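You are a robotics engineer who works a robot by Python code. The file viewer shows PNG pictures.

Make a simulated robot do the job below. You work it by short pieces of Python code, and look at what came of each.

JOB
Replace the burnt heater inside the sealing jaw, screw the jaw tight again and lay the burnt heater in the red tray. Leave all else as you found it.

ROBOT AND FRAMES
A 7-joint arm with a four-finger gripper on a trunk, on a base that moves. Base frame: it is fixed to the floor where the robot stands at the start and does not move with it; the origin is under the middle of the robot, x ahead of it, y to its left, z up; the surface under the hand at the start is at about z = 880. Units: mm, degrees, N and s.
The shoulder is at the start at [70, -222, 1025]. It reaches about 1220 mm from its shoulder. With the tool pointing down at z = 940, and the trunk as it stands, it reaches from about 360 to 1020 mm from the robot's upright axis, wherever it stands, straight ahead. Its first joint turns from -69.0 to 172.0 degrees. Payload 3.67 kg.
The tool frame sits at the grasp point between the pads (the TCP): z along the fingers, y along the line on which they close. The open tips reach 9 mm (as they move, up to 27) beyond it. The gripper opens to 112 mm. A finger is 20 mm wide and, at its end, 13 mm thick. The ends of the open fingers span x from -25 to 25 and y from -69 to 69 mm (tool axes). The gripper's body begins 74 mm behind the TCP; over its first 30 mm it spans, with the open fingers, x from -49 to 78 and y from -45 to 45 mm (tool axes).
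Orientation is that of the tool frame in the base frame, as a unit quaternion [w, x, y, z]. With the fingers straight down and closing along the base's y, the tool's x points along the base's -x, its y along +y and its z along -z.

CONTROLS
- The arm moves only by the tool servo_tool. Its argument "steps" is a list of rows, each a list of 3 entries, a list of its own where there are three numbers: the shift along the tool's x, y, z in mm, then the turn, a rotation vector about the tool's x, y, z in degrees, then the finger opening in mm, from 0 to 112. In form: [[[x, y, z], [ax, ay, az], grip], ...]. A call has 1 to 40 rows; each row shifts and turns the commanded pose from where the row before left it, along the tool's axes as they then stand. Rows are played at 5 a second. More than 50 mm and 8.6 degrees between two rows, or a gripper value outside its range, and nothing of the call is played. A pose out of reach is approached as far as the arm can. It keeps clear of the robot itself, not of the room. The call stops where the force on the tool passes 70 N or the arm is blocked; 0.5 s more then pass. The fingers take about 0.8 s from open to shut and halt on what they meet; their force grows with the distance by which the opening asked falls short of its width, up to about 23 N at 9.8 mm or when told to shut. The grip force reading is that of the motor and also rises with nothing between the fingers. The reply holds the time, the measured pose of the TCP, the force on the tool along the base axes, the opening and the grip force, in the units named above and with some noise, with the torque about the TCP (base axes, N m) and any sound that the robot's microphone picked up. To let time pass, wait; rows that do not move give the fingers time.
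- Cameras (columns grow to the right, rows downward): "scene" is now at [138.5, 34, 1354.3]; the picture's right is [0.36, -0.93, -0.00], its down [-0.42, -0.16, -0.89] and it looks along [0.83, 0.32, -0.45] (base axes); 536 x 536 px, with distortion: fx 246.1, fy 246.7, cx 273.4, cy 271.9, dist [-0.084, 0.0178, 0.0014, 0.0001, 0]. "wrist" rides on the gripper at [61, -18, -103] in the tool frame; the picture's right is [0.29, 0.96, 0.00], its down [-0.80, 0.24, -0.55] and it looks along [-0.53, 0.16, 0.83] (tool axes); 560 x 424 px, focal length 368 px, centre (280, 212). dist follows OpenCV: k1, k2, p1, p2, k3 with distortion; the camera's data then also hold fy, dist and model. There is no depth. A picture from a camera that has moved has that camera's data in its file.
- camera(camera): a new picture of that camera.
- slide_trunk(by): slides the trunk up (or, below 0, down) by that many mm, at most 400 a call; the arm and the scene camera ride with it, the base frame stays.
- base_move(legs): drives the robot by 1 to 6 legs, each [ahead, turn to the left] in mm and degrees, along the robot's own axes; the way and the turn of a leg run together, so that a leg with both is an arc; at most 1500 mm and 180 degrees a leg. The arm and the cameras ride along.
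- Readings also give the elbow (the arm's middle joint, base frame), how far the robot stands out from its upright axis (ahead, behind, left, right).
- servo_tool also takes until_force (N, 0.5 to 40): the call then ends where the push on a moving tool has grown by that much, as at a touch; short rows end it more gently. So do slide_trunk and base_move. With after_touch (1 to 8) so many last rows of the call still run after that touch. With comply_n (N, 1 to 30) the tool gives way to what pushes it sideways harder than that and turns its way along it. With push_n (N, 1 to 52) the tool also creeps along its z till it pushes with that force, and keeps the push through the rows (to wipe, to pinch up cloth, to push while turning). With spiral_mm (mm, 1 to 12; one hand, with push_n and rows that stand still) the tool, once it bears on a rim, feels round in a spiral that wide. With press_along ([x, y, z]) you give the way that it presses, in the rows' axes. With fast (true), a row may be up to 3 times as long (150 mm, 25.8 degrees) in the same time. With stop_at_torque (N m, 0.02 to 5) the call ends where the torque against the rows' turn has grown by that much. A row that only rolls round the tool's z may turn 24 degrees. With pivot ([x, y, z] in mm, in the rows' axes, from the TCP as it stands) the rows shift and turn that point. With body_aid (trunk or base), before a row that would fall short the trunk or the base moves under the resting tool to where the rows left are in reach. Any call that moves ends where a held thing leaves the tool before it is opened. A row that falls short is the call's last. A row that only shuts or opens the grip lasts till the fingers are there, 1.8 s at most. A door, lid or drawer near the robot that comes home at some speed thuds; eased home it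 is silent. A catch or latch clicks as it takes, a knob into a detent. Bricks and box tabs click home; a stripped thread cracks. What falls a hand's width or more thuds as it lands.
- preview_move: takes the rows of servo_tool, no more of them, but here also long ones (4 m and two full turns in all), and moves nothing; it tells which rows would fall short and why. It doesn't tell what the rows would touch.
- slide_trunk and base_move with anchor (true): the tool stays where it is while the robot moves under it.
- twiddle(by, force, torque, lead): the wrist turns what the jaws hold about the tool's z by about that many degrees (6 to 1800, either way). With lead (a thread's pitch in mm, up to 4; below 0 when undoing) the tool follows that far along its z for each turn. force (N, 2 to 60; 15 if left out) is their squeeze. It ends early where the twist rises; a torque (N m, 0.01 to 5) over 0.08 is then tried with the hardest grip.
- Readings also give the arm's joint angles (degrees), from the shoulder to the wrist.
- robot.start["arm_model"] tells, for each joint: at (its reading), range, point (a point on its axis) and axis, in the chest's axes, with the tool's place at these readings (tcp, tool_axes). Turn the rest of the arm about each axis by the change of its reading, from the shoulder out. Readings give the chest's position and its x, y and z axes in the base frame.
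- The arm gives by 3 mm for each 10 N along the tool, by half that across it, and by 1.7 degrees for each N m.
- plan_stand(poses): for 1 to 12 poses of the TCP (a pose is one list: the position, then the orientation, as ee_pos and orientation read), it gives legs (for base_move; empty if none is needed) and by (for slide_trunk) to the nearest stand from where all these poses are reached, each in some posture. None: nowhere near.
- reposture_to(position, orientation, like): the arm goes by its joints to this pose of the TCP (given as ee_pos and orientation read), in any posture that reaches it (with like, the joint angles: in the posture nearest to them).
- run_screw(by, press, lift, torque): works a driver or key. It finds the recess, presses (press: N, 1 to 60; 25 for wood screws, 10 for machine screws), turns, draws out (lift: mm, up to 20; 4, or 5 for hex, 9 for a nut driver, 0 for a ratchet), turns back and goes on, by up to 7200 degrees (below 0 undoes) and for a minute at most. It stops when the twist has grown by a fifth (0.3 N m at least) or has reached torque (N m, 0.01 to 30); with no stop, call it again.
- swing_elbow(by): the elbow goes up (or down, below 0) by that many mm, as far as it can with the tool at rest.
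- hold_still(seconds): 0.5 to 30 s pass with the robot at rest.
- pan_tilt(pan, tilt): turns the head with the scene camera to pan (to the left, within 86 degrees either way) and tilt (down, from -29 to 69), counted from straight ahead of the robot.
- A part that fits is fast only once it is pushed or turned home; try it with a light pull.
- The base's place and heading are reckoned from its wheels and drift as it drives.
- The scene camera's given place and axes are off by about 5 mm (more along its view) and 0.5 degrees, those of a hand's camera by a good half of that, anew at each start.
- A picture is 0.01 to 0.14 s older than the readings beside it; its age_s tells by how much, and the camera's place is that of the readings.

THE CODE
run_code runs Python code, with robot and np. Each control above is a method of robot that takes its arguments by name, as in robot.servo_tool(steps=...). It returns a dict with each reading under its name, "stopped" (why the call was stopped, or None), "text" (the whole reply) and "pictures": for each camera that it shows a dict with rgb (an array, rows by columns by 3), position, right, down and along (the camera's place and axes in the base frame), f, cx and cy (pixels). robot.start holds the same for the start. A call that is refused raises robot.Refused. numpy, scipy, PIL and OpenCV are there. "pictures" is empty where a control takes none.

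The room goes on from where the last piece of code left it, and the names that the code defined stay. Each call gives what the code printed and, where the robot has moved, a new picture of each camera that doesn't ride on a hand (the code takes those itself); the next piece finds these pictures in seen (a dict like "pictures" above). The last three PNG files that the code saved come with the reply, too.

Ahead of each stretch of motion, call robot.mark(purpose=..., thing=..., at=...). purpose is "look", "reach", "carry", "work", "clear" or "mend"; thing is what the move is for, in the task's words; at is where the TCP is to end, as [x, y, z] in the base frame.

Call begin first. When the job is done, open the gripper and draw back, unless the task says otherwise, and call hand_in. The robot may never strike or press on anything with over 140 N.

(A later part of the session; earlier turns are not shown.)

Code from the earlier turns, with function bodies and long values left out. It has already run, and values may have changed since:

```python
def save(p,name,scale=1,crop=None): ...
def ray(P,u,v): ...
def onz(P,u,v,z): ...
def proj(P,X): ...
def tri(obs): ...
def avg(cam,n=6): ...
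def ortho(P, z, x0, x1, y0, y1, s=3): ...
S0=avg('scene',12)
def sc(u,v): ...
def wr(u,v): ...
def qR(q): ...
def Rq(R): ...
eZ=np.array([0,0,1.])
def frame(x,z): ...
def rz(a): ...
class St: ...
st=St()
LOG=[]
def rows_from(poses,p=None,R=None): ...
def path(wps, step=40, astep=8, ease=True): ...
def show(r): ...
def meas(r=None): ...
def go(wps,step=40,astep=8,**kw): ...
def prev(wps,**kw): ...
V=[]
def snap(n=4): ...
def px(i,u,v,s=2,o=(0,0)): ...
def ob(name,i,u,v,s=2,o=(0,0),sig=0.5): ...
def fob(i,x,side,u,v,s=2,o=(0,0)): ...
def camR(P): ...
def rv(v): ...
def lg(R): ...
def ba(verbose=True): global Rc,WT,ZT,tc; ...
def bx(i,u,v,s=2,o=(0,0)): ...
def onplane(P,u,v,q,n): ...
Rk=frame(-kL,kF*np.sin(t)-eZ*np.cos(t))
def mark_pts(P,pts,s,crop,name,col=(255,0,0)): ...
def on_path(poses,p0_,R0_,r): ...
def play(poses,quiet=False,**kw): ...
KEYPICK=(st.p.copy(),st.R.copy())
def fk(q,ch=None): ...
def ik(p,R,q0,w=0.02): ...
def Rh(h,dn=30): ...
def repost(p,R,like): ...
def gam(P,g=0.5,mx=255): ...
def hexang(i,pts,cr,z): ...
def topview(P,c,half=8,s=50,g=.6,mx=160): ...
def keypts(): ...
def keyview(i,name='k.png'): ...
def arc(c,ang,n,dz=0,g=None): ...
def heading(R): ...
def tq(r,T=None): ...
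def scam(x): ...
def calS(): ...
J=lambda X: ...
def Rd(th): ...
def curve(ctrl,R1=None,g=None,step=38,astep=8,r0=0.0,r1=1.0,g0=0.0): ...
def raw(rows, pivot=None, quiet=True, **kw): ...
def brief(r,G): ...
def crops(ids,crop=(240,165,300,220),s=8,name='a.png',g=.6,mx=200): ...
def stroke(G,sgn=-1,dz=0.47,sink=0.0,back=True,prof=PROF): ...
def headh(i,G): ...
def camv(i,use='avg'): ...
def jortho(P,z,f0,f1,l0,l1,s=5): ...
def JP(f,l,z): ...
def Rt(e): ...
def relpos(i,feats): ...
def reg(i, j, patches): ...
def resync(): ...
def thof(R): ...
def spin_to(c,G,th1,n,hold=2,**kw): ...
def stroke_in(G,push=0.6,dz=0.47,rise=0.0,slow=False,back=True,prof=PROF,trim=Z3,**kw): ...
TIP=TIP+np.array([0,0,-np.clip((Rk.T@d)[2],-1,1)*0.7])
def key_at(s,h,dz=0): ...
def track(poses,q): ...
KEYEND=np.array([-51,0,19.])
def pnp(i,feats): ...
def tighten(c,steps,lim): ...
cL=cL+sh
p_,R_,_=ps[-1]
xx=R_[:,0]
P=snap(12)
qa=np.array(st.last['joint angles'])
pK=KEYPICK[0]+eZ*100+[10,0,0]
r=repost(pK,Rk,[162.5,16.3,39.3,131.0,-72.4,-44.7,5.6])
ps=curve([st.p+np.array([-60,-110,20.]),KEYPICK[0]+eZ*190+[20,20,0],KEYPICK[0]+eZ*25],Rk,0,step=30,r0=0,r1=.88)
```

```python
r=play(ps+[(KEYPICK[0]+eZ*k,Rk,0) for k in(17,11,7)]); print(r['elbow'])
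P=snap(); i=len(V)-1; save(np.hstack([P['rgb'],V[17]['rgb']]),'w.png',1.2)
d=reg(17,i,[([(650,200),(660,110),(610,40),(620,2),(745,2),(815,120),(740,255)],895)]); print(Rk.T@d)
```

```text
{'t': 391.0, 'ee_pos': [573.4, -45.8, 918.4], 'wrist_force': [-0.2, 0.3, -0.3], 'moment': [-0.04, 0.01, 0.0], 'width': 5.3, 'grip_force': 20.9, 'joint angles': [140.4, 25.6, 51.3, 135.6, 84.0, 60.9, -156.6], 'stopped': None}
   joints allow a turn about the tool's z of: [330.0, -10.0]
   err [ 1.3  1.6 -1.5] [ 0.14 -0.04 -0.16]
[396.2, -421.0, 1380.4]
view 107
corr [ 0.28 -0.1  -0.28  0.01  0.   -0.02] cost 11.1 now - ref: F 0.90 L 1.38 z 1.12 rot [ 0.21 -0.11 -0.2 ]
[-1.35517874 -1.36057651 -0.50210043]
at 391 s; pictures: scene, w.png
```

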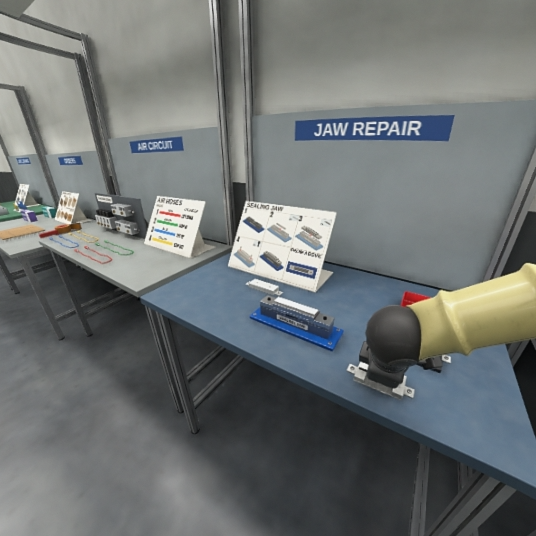

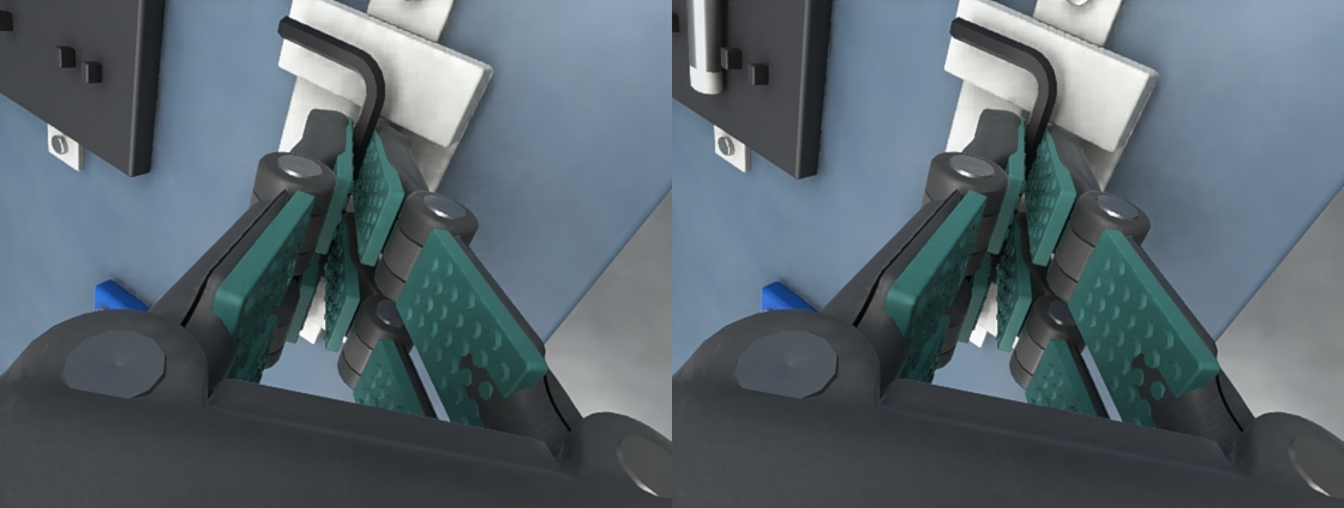

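```python
r=go([(st.p-eZ*7-np.array([d[0],d[1],0]),Rk,0,1.5)],until_force=2.5)
robot.mark(purpose='clear',thing='hex key',at=[540,-60,1080])
q=st.p.copy()
ps=[(q-Rk[:,2]*.3,Rk,6),(q-Rk[:,2]*1.5,Rk,10),(q-Rk[:,2]*2,Rk,10),(q-Rk[:,2]*5,Rk,10),(q-Rk[:,2]*10,Rk,10),(q-Rk[:,2]*18,Rk,10)]
sv=st.p.copy(); st.p=ps[-1][0]; sg=st.g; st.g=10
ps+=curve([st.p-Rk[:,2]*50,np.array([545,-60,1080.])],Rk,112,step=30,g0=.3); st.p=sv; st.g=sg
pr_=robot.preview_move(steps=rows_from(ps)); print(pr_['text'])
if 'every row' in pr_['text']:
    r=play(ps)
    P=snap(); save(P,'w.png',2); s=avg('scene',10); save(s,'s.png',4,(215,180,495,420)); save(np.vstack([S0['rgb'][270:355,240:350],s['rgb'][270:355,240:350]]),'j.png',7)
```

```text
{'t': 392.4, 'ee_pos': [571.6, -47.5, 915.4], 'wrist_force': [-0.6, -0.8, 0.6], 'moment': [0.01, 0.0, 0.01], 'width': 5.3, 'grip_force': 21.2, 'joint angles': [140.2, 25.5, 51.1, 135.9, 83.3, 60.8, -156.0], 'stopped': "stopped in row 5: the force on the tool changed by as much as was asked; the commanded pose now lies on the row's line, as far along as the tool got"}
   joints allow a turn about the tool's z of: [330.0, -10.0] | stopped in row 5: the force on the tool changed by as much as was asked; the commanded pose now lies on the row's line, as far along as the tool got
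   err [0.6 1.1 2.5] [ 0.21 -0.12 -0.14]
every row is in reach
{'t': 395.5, 'ee_pos': [546.3, -59.9, 1082.7], 'wrist_force': [0.6, -0.4, -0.4], 'moment': [-0.03, 0.01, -0.01], 'width': 111.7, 'grip_force': 0.0, 'joint angles': [147.6, 35.1, 65.1, 131.7, 102.3, 74.1, -172.5], 'stopped': None}
   joints allow a turn about the tool's z of: [350.0, 0.0]
   err [1.3 0.1 2.7] [0.18 0.04 0.02]
view 108
at 396 s; pictures: scene, w.png, s.png, j.png
```

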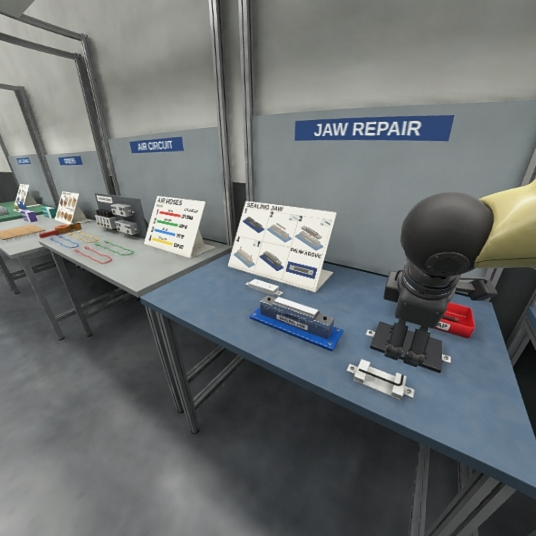

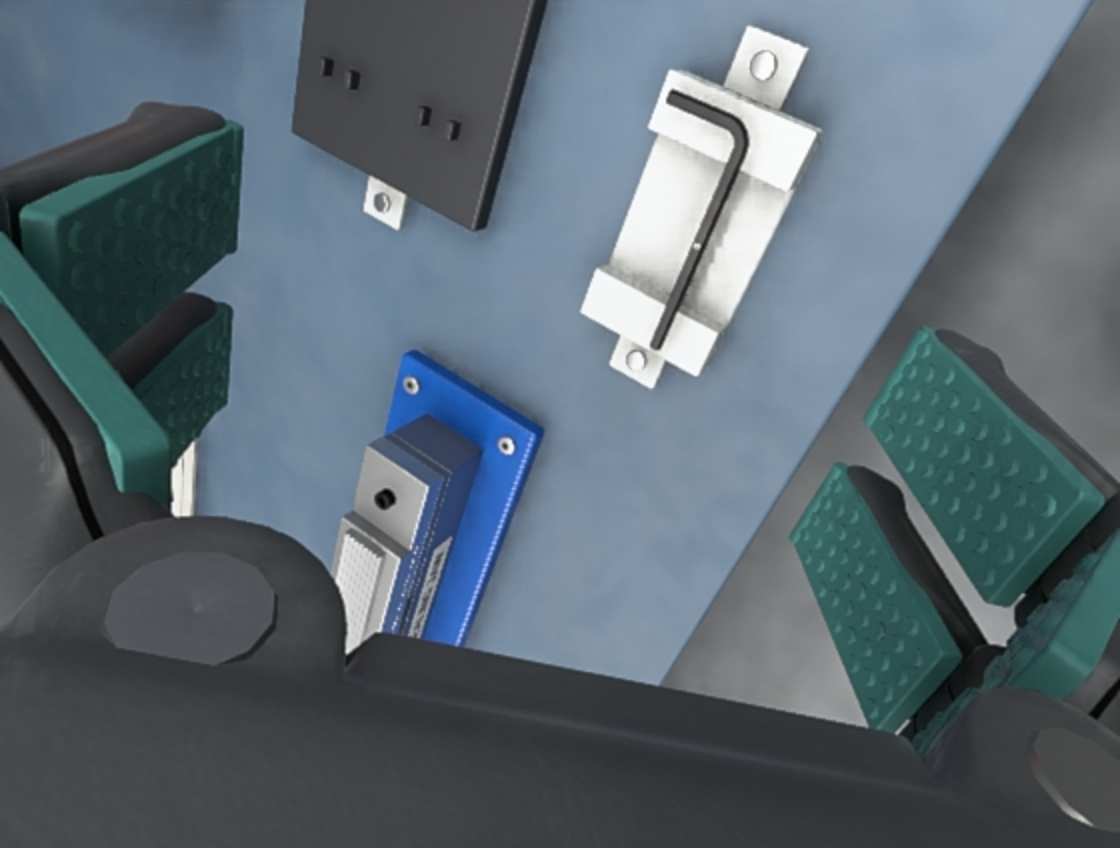

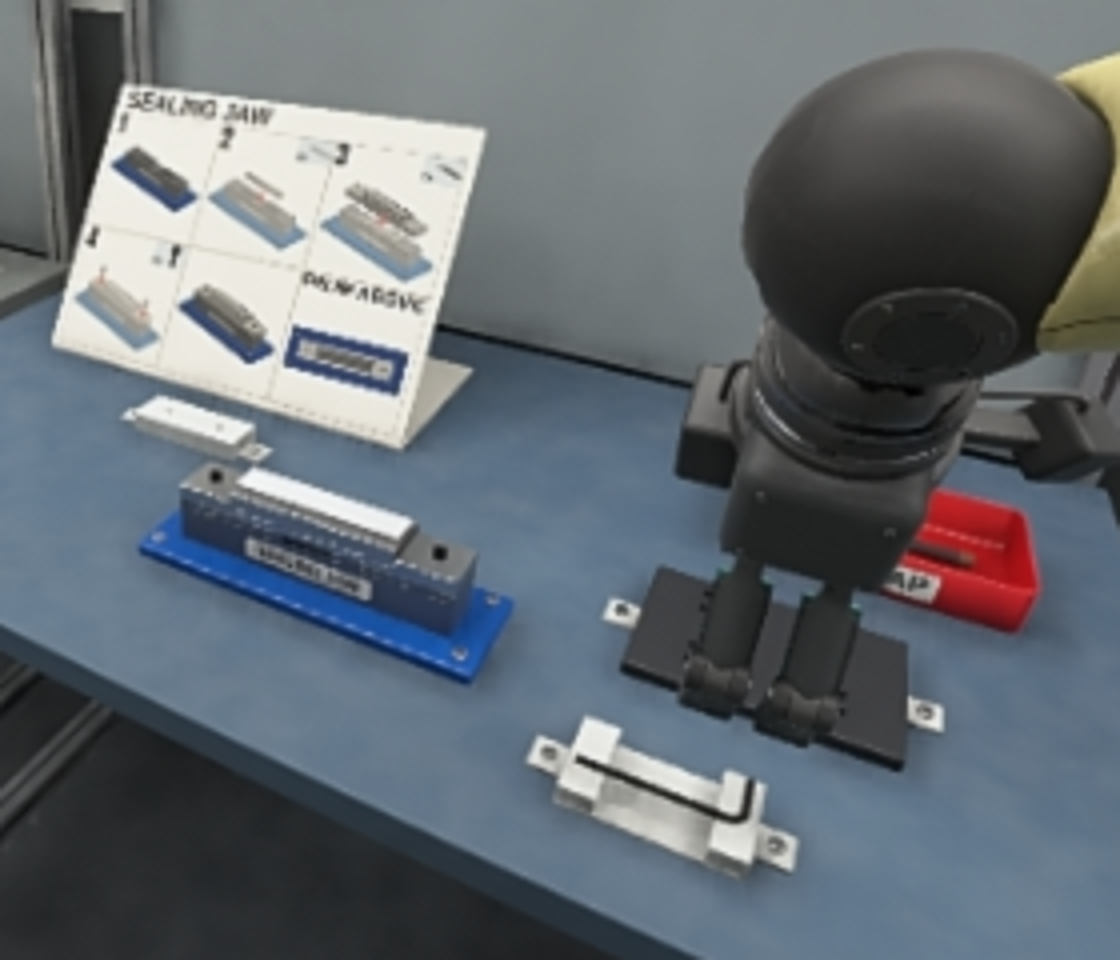

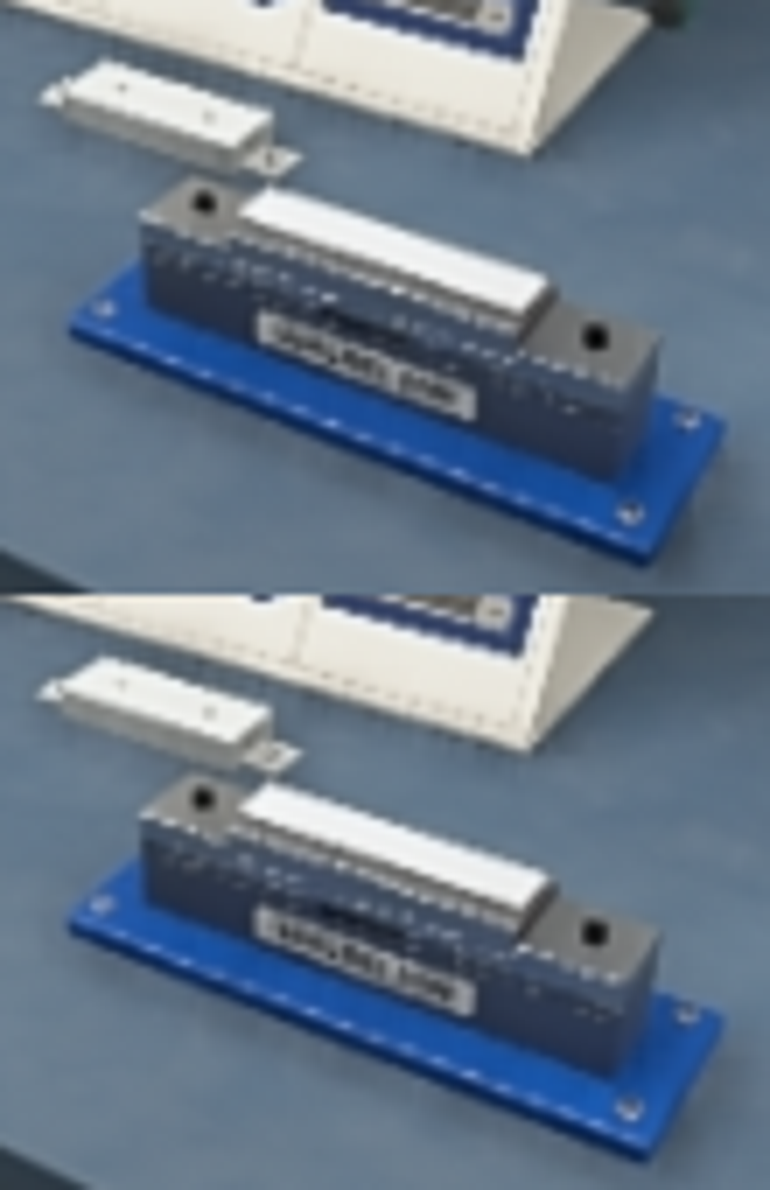

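```python
print({l.split(':')[0] for r in LOG for l in r['text'].split('\n')})
print(max(np.linalg.norm(r['wrist_force']) for r in LOG), {r['stopped'].split(':')[1][:50] for r in LOG if r['stopped']})
```

```text
{'trunk travel left (down, up)', 'head pan, tilt', 'stopped in row 5', 'stopped in row 6', 'moment', 'stopped in row 4', "joints allow a turn about the tool's z of", 'stands out', 'elbow', 'grip_force', 'stopped in row 11', 'ee_pos', 'stopped in row 9', 'chest position', 'mean force', 'stopped in row 8', 'robot x, y, heading', 'wrist_force', 'width', 'joint angles', 't', 'stopped in row 7', 'chest axes', 'orientation'}
11.721348045340177 {' the force on the tool changed by as much as was a', ' the torque grew by the amount asked; the commande'}
at 396 s; pictures: none, as the robot has not moved
```

Request:
hand_in()

```text
Handed in.
```

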